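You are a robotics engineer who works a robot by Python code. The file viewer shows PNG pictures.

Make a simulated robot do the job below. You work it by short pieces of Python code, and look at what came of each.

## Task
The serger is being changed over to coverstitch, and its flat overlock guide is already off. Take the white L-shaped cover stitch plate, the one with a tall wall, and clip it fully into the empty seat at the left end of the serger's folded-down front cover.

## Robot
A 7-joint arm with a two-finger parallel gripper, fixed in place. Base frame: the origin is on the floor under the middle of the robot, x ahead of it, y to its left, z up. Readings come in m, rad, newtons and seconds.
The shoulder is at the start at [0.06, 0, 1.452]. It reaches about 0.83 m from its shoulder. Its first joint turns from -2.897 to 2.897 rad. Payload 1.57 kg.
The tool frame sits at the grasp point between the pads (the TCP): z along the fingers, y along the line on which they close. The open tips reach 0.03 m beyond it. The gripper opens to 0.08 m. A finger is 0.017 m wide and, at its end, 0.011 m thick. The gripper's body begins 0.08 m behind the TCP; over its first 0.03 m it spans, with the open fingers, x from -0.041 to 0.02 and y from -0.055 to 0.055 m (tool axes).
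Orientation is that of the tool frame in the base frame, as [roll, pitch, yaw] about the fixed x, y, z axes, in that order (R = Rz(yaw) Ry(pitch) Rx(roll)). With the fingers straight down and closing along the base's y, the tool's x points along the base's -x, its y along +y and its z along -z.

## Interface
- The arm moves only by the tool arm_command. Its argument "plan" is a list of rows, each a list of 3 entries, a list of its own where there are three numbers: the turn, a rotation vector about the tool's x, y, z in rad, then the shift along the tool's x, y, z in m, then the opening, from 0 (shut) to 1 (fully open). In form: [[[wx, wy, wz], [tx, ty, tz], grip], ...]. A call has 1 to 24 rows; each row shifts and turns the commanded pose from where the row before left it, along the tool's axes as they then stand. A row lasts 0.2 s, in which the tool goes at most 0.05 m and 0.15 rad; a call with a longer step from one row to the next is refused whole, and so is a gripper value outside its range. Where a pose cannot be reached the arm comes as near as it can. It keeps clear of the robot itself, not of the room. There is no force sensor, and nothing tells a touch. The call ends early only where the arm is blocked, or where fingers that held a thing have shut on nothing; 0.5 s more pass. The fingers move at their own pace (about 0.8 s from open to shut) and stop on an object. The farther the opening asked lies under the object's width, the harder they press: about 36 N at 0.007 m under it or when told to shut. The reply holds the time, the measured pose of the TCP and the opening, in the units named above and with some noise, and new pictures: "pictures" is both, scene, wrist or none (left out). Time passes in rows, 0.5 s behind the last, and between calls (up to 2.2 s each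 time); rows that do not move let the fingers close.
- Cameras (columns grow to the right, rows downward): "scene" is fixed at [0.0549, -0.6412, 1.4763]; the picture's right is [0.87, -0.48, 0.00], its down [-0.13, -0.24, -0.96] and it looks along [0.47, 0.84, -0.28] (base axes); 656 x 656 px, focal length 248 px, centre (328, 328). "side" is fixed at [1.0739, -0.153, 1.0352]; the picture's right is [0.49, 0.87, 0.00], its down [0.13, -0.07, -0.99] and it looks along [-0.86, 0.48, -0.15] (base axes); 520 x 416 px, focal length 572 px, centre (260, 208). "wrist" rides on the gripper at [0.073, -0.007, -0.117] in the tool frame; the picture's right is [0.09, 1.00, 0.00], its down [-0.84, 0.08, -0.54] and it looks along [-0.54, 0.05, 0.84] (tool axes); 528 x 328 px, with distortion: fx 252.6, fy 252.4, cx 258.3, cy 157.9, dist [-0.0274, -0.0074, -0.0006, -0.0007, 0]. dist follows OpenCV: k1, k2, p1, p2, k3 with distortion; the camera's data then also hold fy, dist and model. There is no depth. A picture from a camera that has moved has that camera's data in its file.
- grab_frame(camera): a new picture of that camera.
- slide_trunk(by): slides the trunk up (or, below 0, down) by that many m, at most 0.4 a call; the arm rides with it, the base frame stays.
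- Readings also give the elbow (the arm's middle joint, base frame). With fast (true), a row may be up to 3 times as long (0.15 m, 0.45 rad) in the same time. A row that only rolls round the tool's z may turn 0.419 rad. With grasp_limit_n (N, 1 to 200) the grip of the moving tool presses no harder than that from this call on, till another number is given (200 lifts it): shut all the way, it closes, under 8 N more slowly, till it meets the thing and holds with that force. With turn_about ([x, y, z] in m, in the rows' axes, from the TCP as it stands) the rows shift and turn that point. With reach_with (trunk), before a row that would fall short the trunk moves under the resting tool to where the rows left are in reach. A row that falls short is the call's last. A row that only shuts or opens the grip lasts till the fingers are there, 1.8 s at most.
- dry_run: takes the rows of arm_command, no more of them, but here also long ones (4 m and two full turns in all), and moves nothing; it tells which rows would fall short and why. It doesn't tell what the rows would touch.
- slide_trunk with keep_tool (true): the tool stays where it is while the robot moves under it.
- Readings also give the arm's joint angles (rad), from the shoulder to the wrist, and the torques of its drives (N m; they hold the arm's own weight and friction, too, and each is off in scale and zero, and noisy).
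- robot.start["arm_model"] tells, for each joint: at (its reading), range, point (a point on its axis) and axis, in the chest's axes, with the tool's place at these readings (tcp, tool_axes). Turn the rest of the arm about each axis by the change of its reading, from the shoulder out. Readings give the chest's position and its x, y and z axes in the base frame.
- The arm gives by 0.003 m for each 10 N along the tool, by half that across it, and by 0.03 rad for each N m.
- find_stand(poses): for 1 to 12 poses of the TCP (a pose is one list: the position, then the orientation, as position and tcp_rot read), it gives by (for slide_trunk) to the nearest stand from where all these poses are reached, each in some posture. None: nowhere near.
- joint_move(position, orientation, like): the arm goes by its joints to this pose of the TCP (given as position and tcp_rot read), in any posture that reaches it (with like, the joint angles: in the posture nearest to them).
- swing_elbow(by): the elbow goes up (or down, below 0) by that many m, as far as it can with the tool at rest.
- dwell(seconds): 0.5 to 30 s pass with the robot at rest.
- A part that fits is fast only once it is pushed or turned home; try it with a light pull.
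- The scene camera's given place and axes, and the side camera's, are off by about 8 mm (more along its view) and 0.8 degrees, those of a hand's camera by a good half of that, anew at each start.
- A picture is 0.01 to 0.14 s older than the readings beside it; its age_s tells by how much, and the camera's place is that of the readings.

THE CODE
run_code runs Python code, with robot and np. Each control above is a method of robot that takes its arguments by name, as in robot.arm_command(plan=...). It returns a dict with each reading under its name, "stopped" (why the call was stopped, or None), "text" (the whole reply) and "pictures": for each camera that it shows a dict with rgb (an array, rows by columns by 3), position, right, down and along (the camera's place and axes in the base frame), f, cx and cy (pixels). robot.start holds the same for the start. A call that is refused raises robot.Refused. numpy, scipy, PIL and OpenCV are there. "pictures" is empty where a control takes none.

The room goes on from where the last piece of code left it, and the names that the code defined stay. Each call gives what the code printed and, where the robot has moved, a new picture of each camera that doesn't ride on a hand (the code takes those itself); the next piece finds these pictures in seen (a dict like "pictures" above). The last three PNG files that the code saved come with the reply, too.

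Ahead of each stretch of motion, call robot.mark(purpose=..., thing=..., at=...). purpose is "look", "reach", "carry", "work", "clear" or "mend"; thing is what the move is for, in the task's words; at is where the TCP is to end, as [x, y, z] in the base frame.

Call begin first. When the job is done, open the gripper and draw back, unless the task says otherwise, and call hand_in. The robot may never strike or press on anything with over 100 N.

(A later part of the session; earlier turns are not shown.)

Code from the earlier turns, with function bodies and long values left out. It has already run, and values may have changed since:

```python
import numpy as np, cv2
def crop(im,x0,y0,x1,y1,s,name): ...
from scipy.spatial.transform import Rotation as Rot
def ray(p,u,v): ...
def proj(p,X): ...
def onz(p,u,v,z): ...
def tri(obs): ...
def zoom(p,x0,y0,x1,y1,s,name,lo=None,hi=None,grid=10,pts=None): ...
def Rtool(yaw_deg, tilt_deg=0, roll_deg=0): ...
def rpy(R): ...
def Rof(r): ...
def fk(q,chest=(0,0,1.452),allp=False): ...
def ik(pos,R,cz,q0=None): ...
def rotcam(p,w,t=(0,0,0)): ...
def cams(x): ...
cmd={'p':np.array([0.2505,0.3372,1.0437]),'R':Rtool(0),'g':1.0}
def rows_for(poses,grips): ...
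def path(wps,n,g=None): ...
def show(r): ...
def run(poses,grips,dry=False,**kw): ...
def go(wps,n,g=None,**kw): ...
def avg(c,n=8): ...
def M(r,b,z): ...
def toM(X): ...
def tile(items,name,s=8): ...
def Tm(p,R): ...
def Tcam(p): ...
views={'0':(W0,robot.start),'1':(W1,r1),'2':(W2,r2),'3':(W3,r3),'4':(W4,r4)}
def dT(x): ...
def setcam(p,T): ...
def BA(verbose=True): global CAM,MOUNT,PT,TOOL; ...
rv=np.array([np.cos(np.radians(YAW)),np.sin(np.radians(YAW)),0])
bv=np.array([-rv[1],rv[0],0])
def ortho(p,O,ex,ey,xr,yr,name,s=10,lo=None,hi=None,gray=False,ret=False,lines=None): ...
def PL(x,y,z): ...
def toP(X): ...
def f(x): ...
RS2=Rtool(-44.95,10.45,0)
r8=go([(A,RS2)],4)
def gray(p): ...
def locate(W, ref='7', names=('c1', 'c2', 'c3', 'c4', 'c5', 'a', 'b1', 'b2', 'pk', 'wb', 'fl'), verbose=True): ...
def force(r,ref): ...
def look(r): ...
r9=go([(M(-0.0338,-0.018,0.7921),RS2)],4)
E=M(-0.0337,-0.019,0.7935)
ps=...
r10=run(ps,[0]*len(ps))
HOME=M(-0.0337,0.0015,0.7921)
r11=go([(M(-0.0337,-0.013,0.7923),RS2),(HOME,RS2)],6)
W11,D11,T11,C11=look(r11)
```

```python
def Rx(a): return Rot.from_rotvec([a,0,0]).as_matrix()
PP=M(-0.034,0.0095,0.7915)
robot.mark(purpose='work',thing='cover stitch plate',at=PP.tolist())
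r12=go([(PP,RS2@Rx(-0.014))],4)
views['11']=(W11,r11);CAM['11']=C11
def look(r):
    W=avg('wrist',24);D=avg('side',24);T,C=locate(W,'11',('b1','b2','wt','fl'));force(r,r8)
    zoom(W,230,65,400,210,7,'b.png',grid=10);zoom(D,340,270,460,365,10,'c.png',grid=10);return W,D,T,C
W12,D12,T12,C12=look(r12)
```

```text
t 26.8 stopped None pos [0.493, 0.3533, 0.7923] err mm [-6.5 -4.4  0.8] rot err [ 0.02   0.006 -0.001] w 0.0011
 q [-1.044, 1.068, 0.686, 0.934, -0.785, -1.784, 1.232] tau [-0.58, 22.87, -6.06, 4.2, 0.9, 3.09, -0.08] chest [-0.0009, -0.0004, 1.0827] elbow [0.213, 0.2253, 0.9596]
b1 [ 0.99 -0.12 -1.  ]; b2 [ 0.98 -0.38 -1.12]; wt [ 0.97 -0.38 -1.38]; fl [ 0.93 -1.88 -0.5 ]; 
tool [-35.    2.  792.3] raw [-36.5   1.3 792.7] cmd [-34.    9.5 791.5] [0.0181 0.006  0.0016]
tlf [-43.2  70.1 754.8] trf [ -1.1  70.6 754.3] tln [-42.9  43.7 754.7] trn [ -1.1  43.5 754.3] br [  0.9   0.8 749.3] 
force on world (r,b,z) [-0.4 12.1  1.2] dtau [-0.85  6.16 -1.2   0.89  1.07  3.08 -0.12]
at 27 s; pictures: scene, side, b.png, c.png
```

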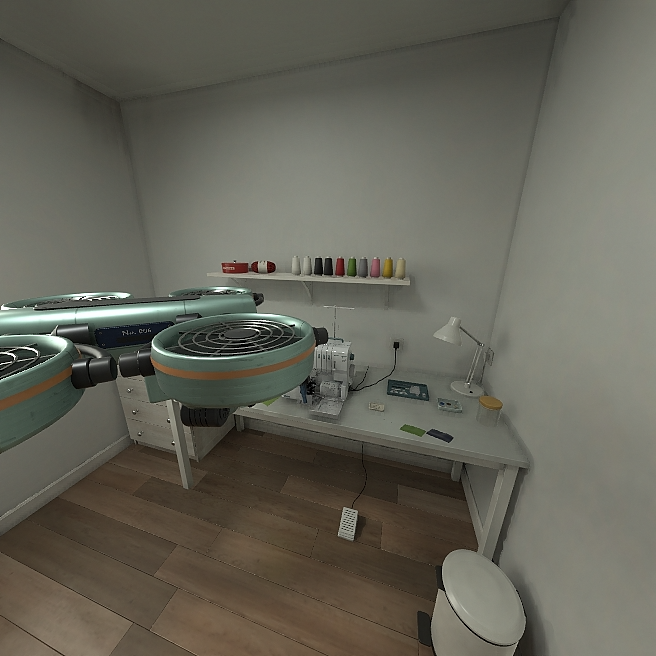

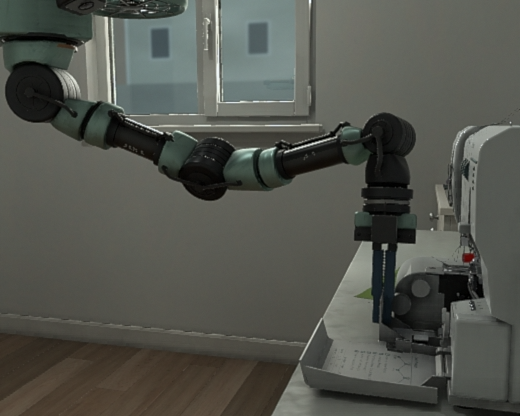

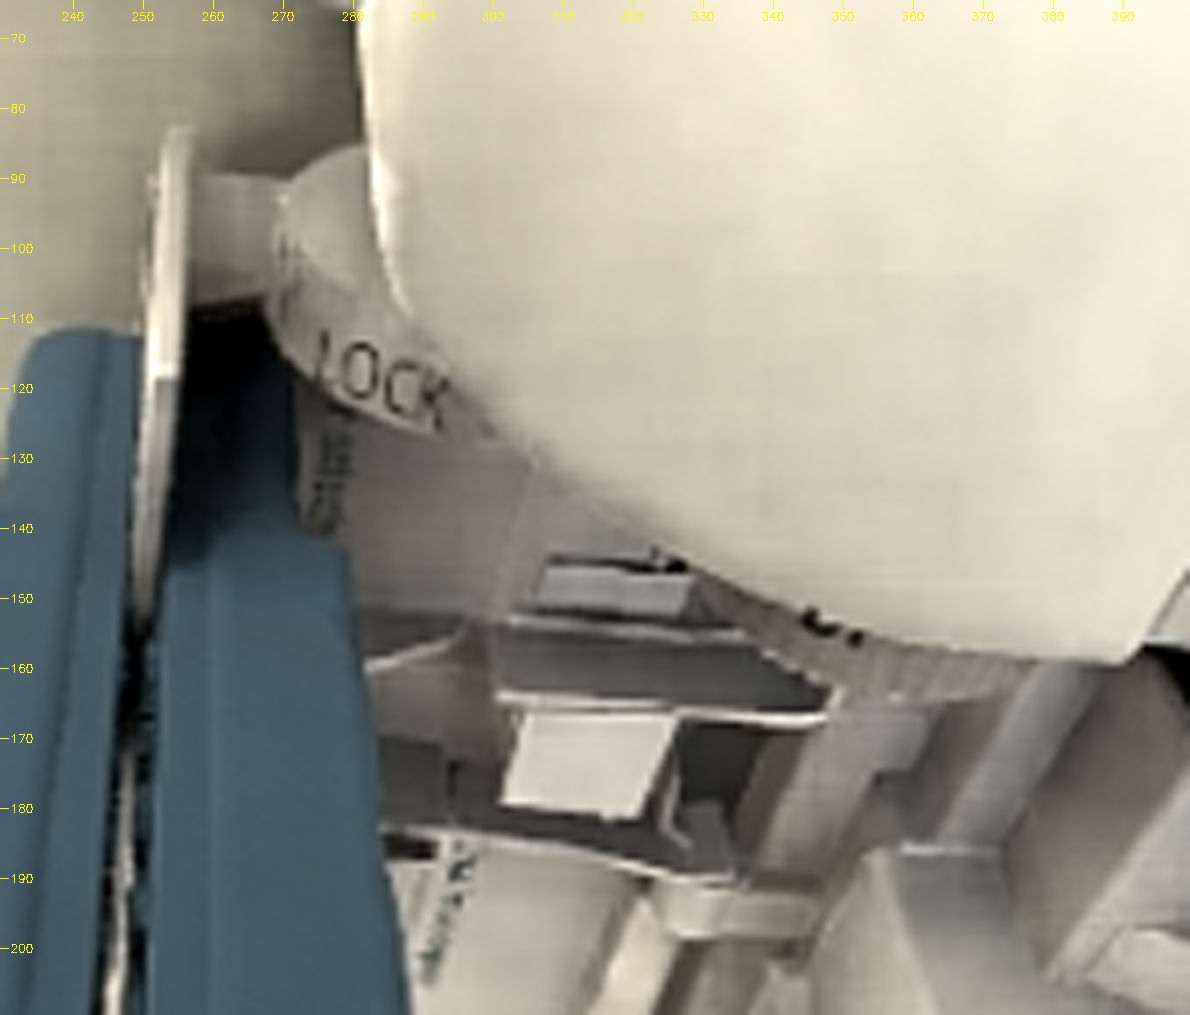

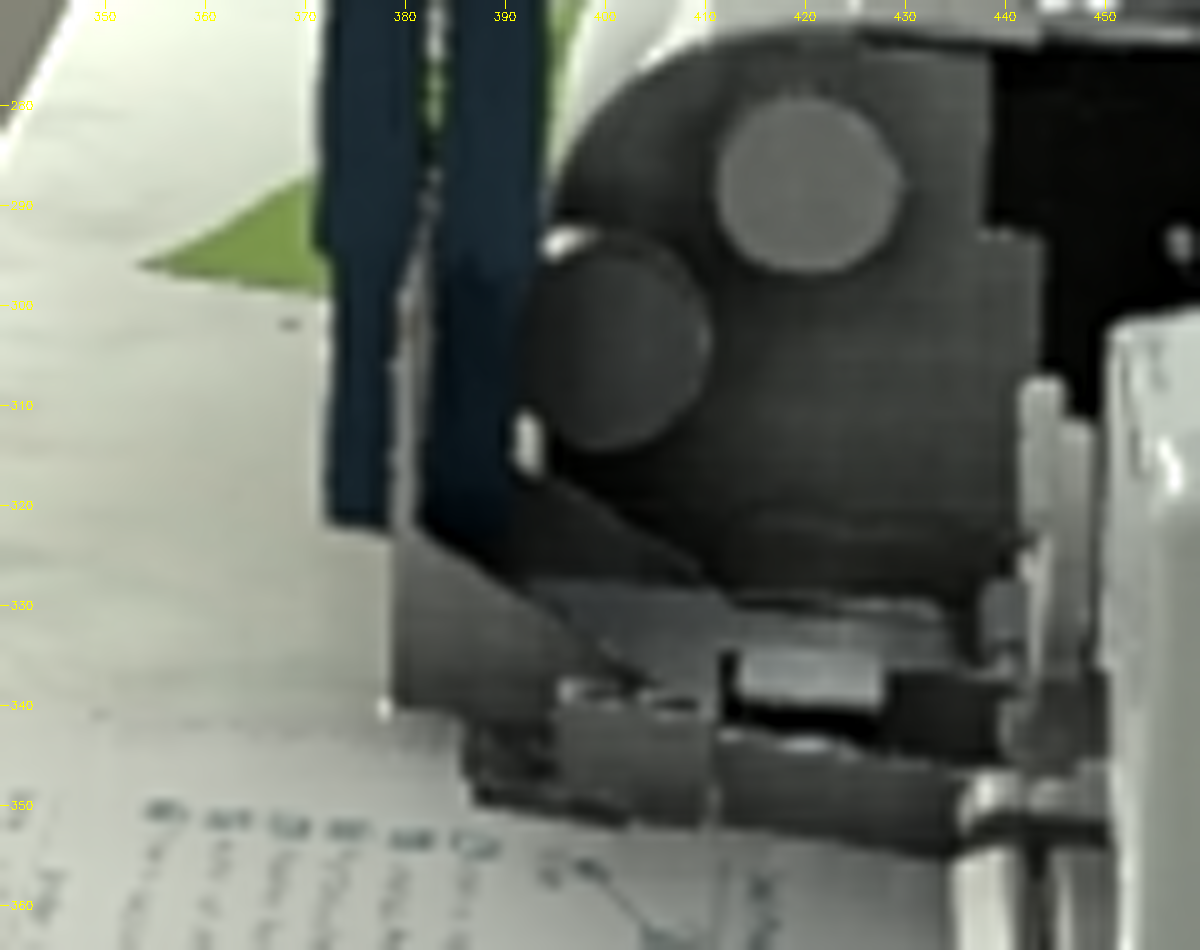

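```python
PP=M(-0.0342,0.0145,0.7905)
robot.mark(purpose='work',thing='cover stitch plate',at=PP.tolist())
r13=go([(PP,RS2@Rx(-0.027))],3)
W13,D13,T13,C13=look(r13)
```

```text
t 27.7 stopped None pos [0.4932, 0.3535, 0.7927] err mm [-9.7 -7.9  2.2] rot err [ 0.035  0.006 -0.001] w 0.0012
 q [-1.037, 1.077, 0.682, 0.909, -0.787, -1.778, 1.241] tau [-1.16, 26.65, -7.24, 4.01, 1.95, 5.34, 0.09] chest [-0.0035, -0.0016, 1.0841] elbow [0.2152, 0.2268, 0.9581]
b1 [0.99 1.88 1.12]; b2 [0.98 1.5  0.75]; wt [0.95 1.5  0.62]; fl [0.91 0.12 2.88]; 
tool [-34.7   2.3 792.2] raw [-35.3   3.2 793.8] cmd [-34.2  14.5 790.5] [0.0367 0.0046 0.0011]
tlf [-42.8  70.3 754.3] trf [ -0.7  70.7 753.8] tln [-42.5  43.9 754.3] trn [ -0.7  43.6 754. ] br [  1.3   0.9 749.3] 
force on world (r,b,z) [-1.3 21.4  0.4] dtau [-1.43  9.94 -2.38  0.7   2.12  5.33  0.05]
at 28 s; pictures: scene, side, b.png, c.png
```

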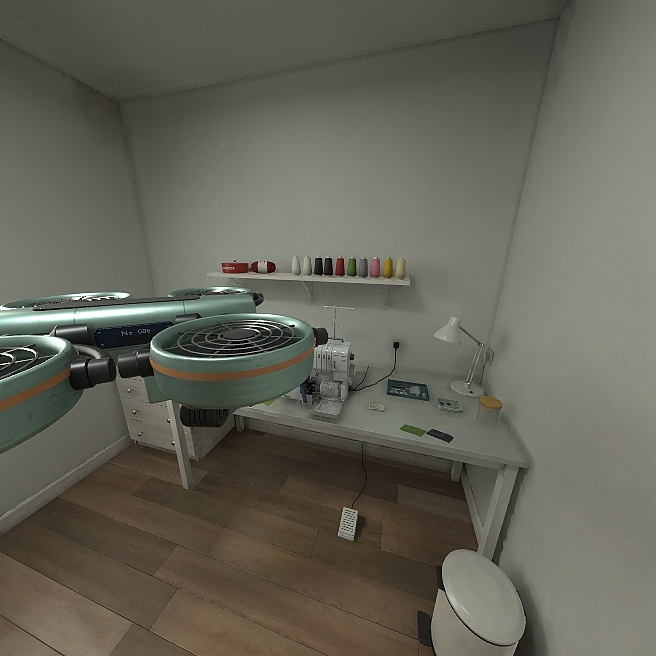

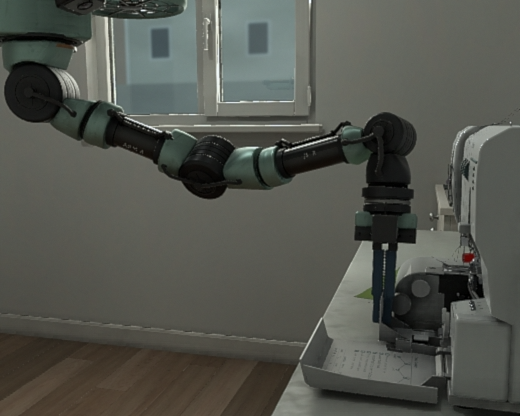

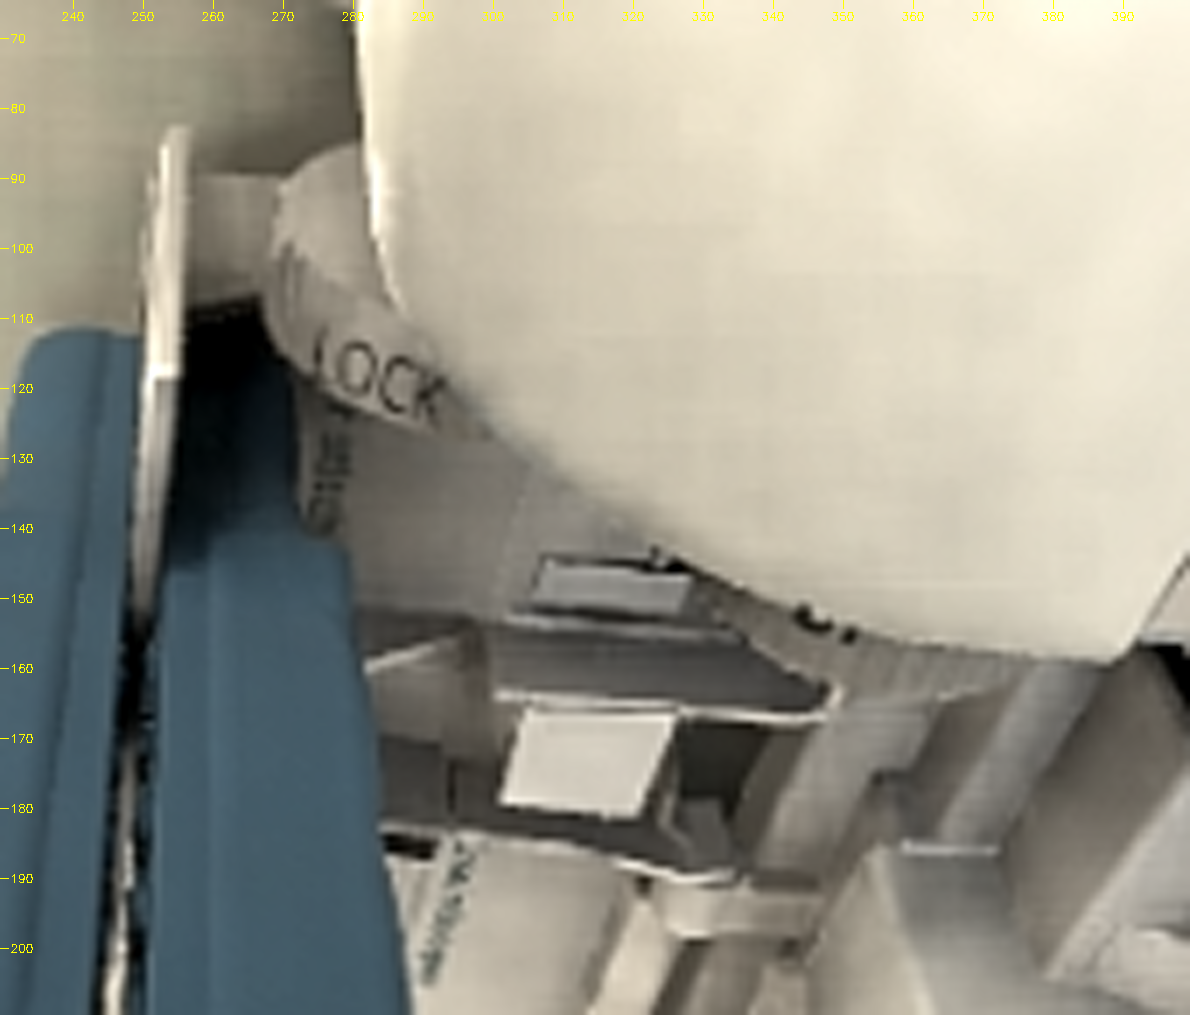

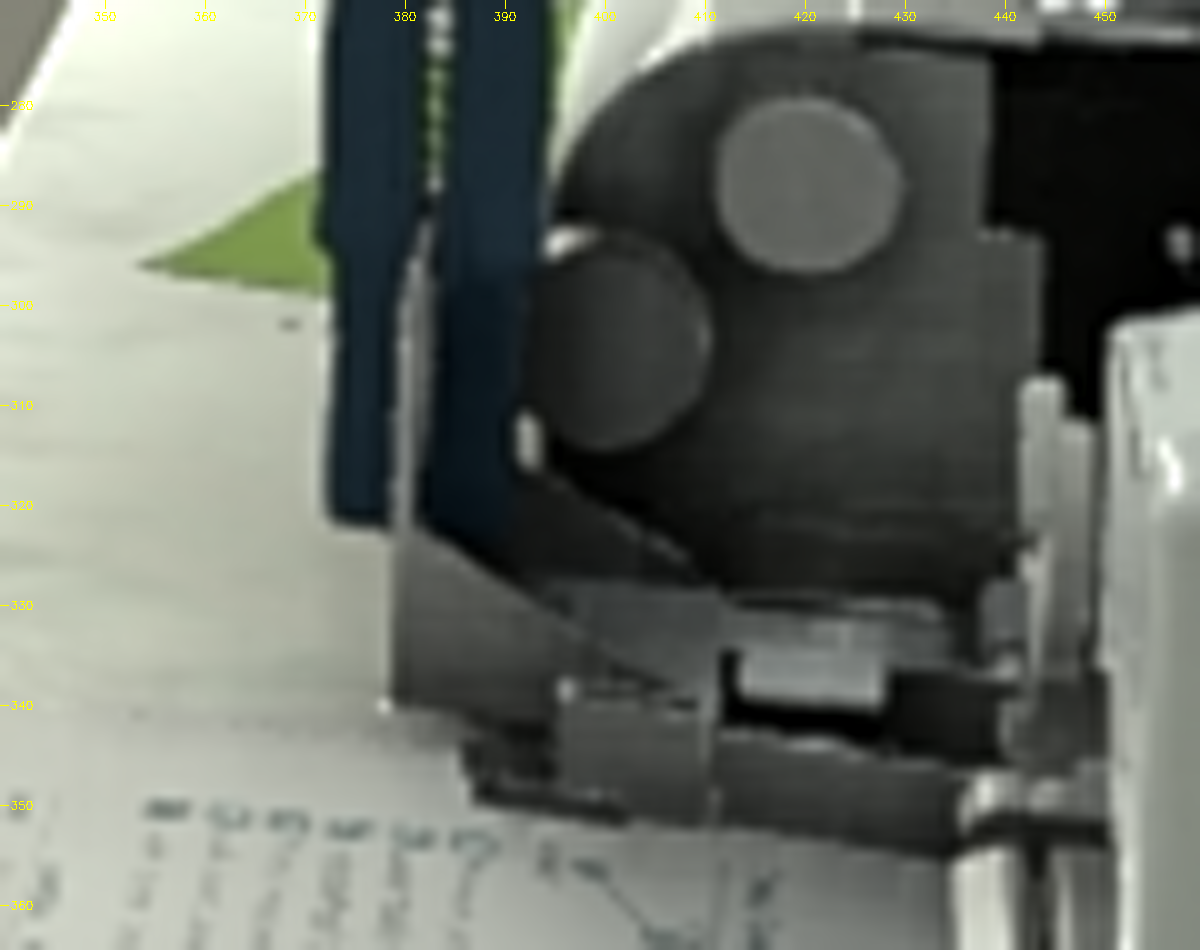

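```python
PU=M(-0.0344,-0.0012,0.7917)
robot.mark(purpose='work',thing='cover stitch plate',at=PU.tolist())
r14=go([(PU,RS2@Rx(0.007))],6)
W14,D14,T14,C14=look(r14)
```

```text
t 29.1 stopped None pos [0.4928, 0.353, 0.7918] err mm [1.1 2.6 0.1] rot err [-0.005  0.006 -0.002] w 0.0011
 q [-1.051, 1.056, 0.682, 0.962, -0.78, -1.792, 1.223] tau [0.98, 15.2, -4.37, 3.52, -1.04, -0.95, -0.01] chest [0.0007, 0.0022, 1.0828] elbow [0.2112, 0.2258, 0.9536]
b1 [ 0.98  0.12 -1.  ]; b2 [ 0.96 -0.38 -1.25]; wt [ 0.97 -0.5  -1.12]; fl [ 0.98  0.   -0.88]; 
tool [-34.6   1.7 791.8] raw [-35.    1.5 791.1] cmd [-34.4  -1.2 791.7] [-0.0053  0.0062 -0.0009]
tlf [-43.   69.9 754.4] trf [ -1.   70.5 753.8] tln [-42.7  43.5 754.2] trn [ -0.8  43.4 753.8] br [  1.3   0.7 748.8] 
force on world (r,b,z) [ 1.6 -4.5  0.7] dtau [ 0.71 -1.51  0.49  0.21 -0.87 -0.96 -0.05]
at 29 s; pictures: scene, side, b.png, c.png
```

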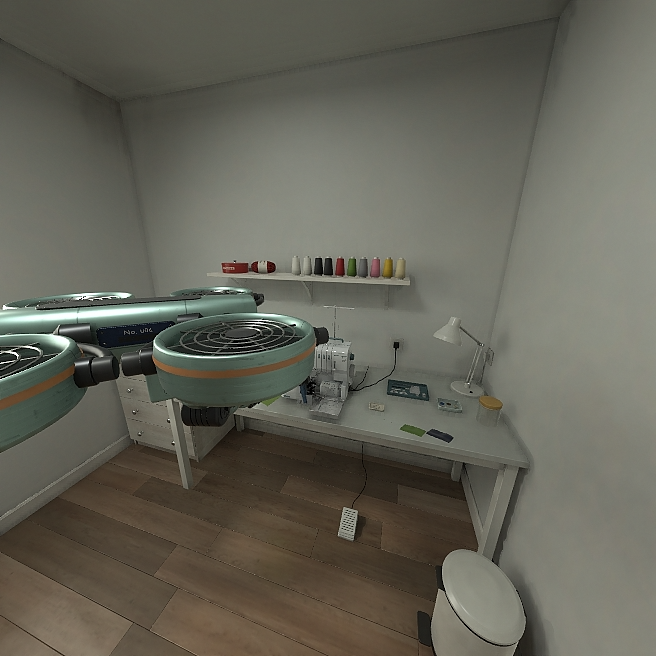

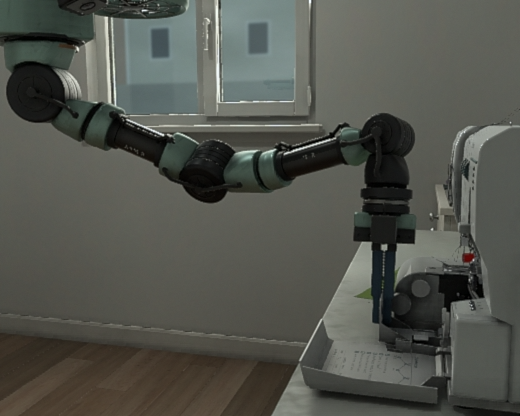

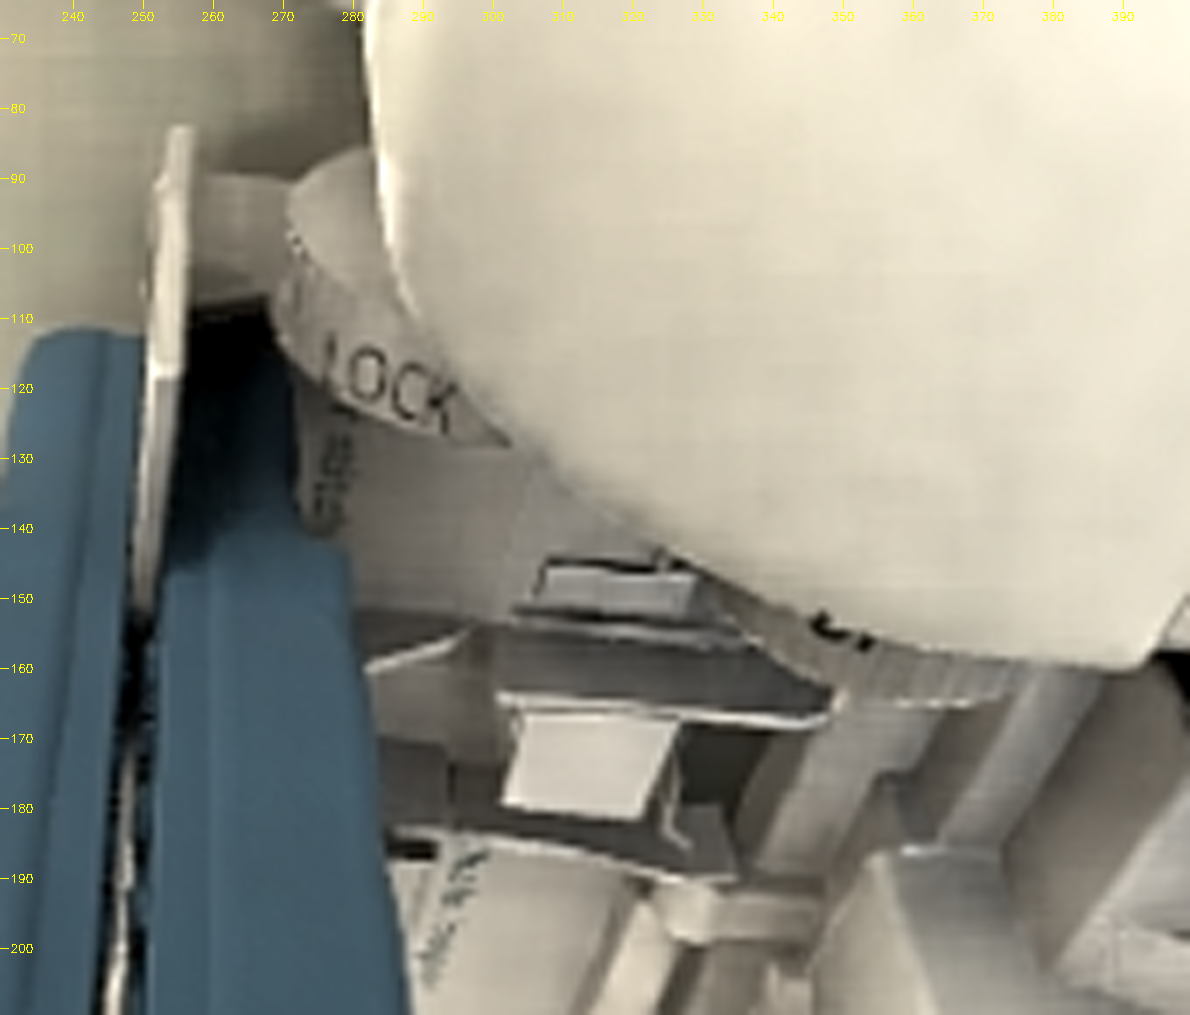

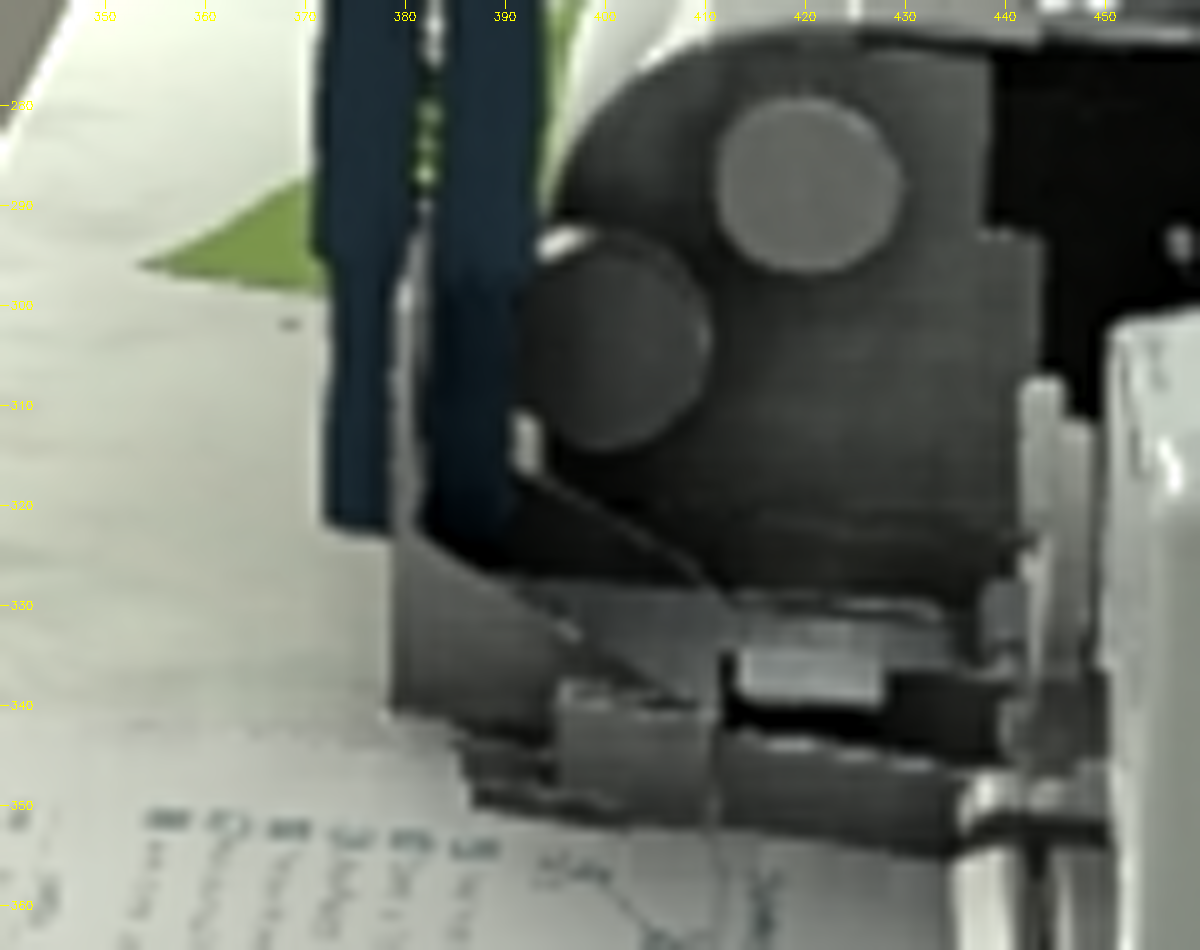

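```python
NEU=M(-0.0345,0.0017,0.7918); OUT=M(-0.025,-0.075,0.915); RO=Rtool(-45,10,-10)
save=dict(cmd);cmd.update(p=NEU,R=RS2)
ps,gs=path([(M(-0.034,0.0017,0.852),RS2),(OUT,RO)],10,g=0.22);cmd.update(save)
gs=[0.22 if toM(p)[1]>-0.015 else 1.0 for p,R in ps]
ps=[(NEU,RS2)]*3+ps;gs=[0,0,0.22]+gs
txt=robot.dry_run(plan=rows_for(ps,gs))['text'];print(txt)
if txt.startswith('every'):
    robot.mark(purpose='clear',thing='cover stitch plate',at=OUT.tolist())
    r15=run(ps,gs)
    W15=avg('wrist',16);D15=avg('side',16);S15=avg('scene')
    zoom(W15,180,20,420,200,5,'a.png',grid=20);zoom(D15,340,270,460,365,10,'b.png',grid=10);zoom(S15,260,320,470,450,6,'c.png',grid=20)
```

```text
every row is in reach
t 32.3 stopped None pos [0.4447, 0.2918, 0.9147] err mm [-1.5  0.2 -0.3] rot err [-0.001  0.005  0.   ] w 0.0797
 q [-1.365, 1.114, 0.92, 1.691, -1.084, -1.96, 0.792] tau [0.1, 13.59, -7.0, 1.59, -0.05, 0.04, -0.02] chest [0.0004, 0.0017, 1.0823] elbow [0.1396, 0.2654, 0.9646]
at 32 s; pictures: scene, side, a.png, b.png, c.png
```

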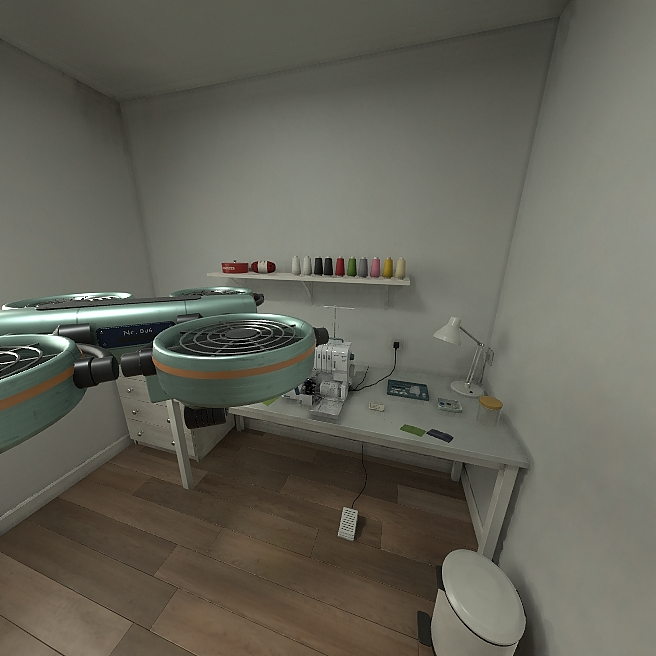

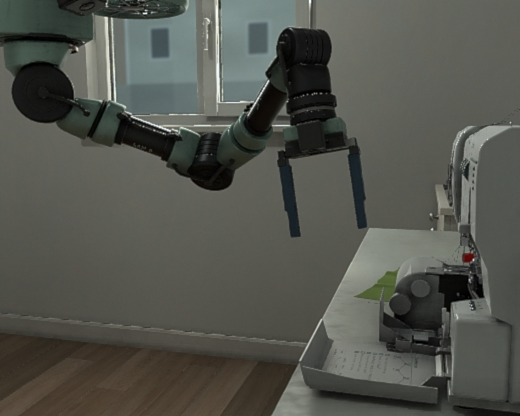

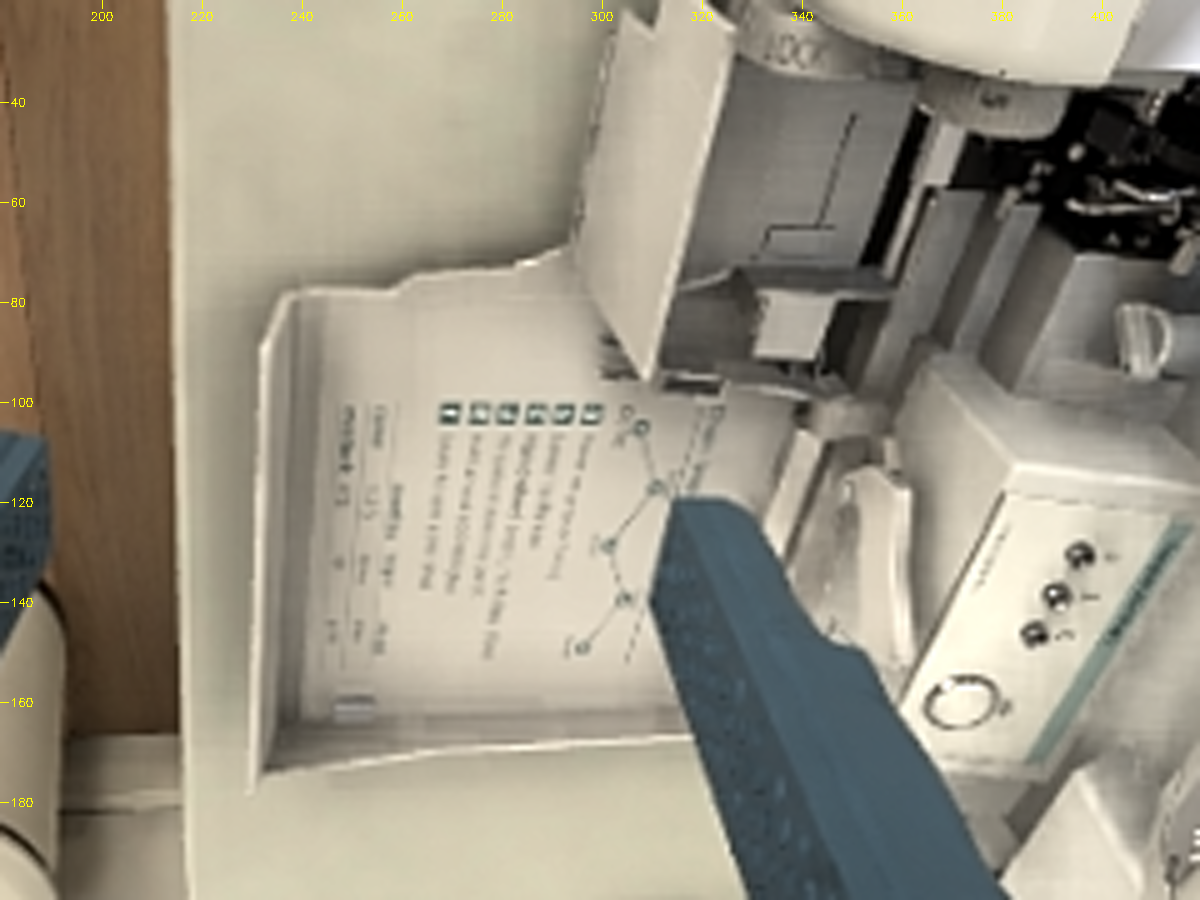

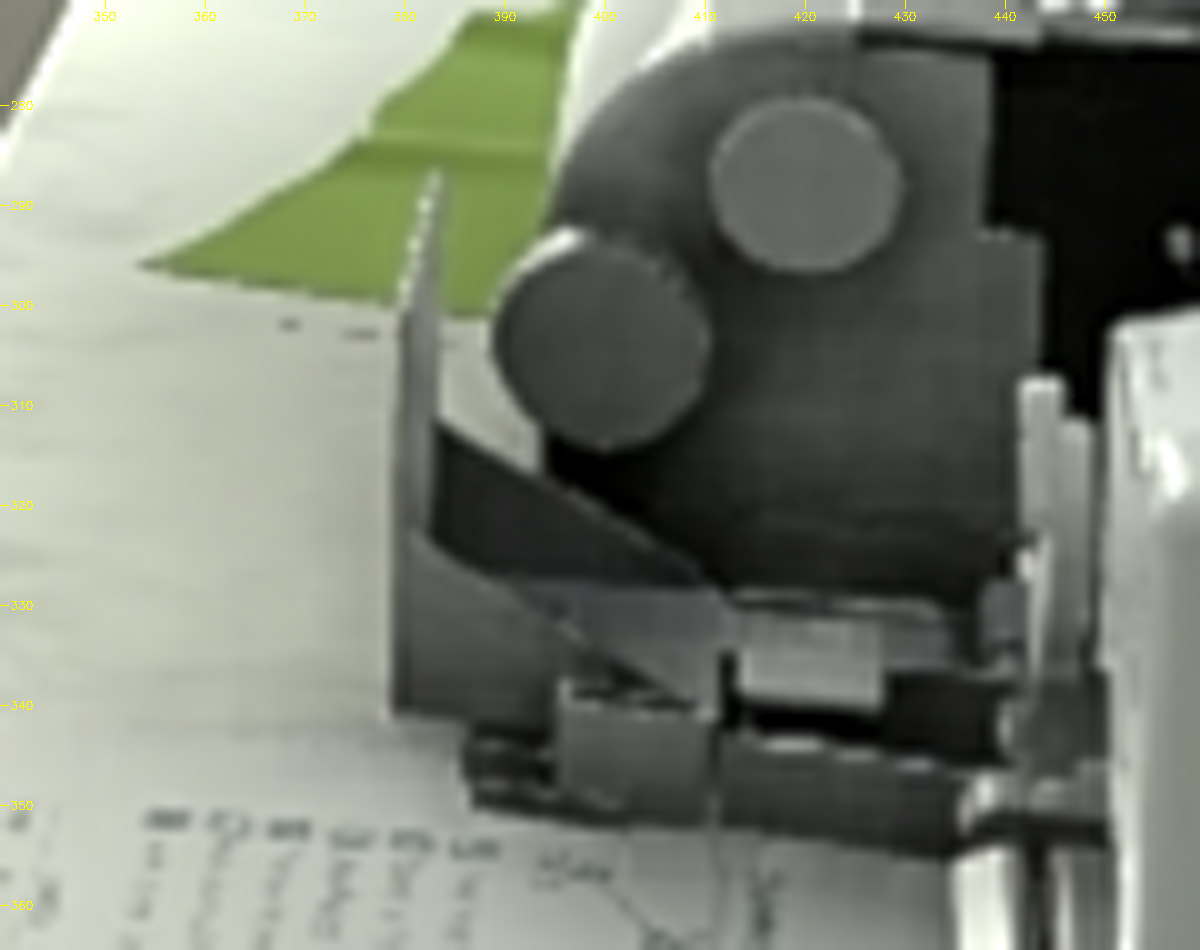

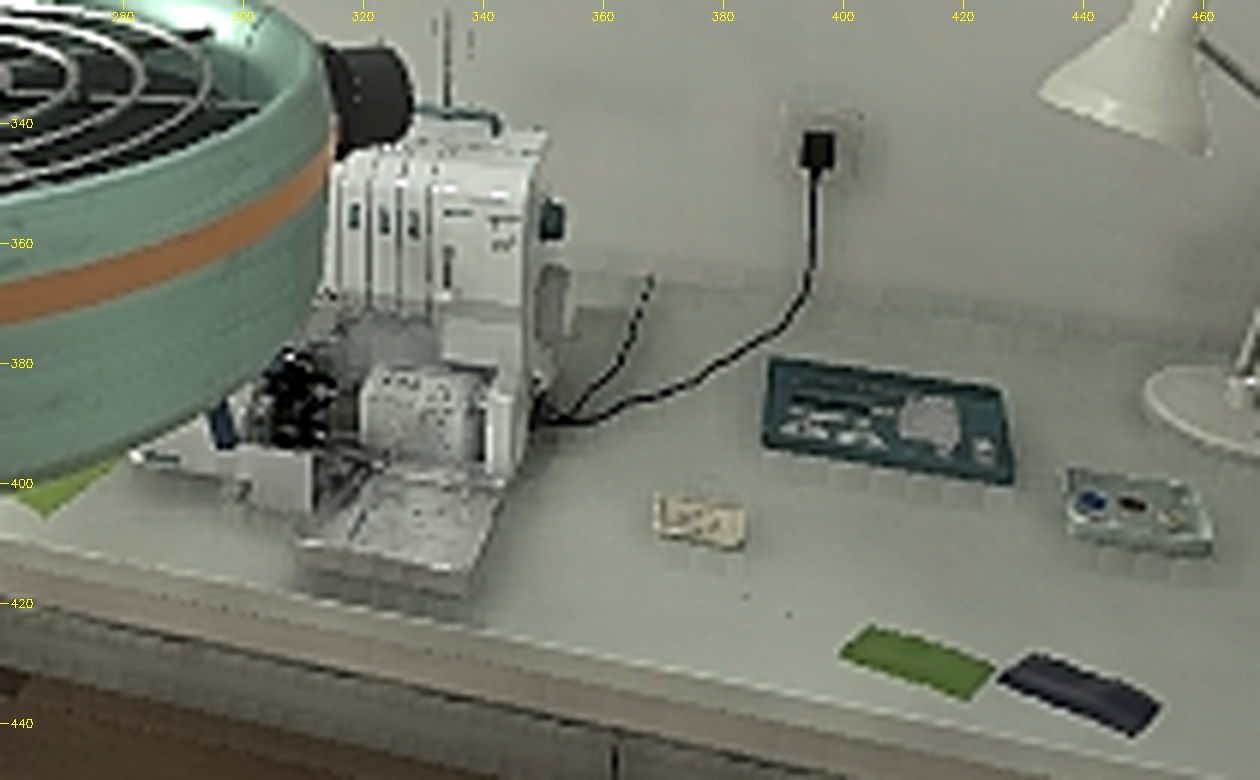

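Request:
hand_in()

```text
Handed in.
```

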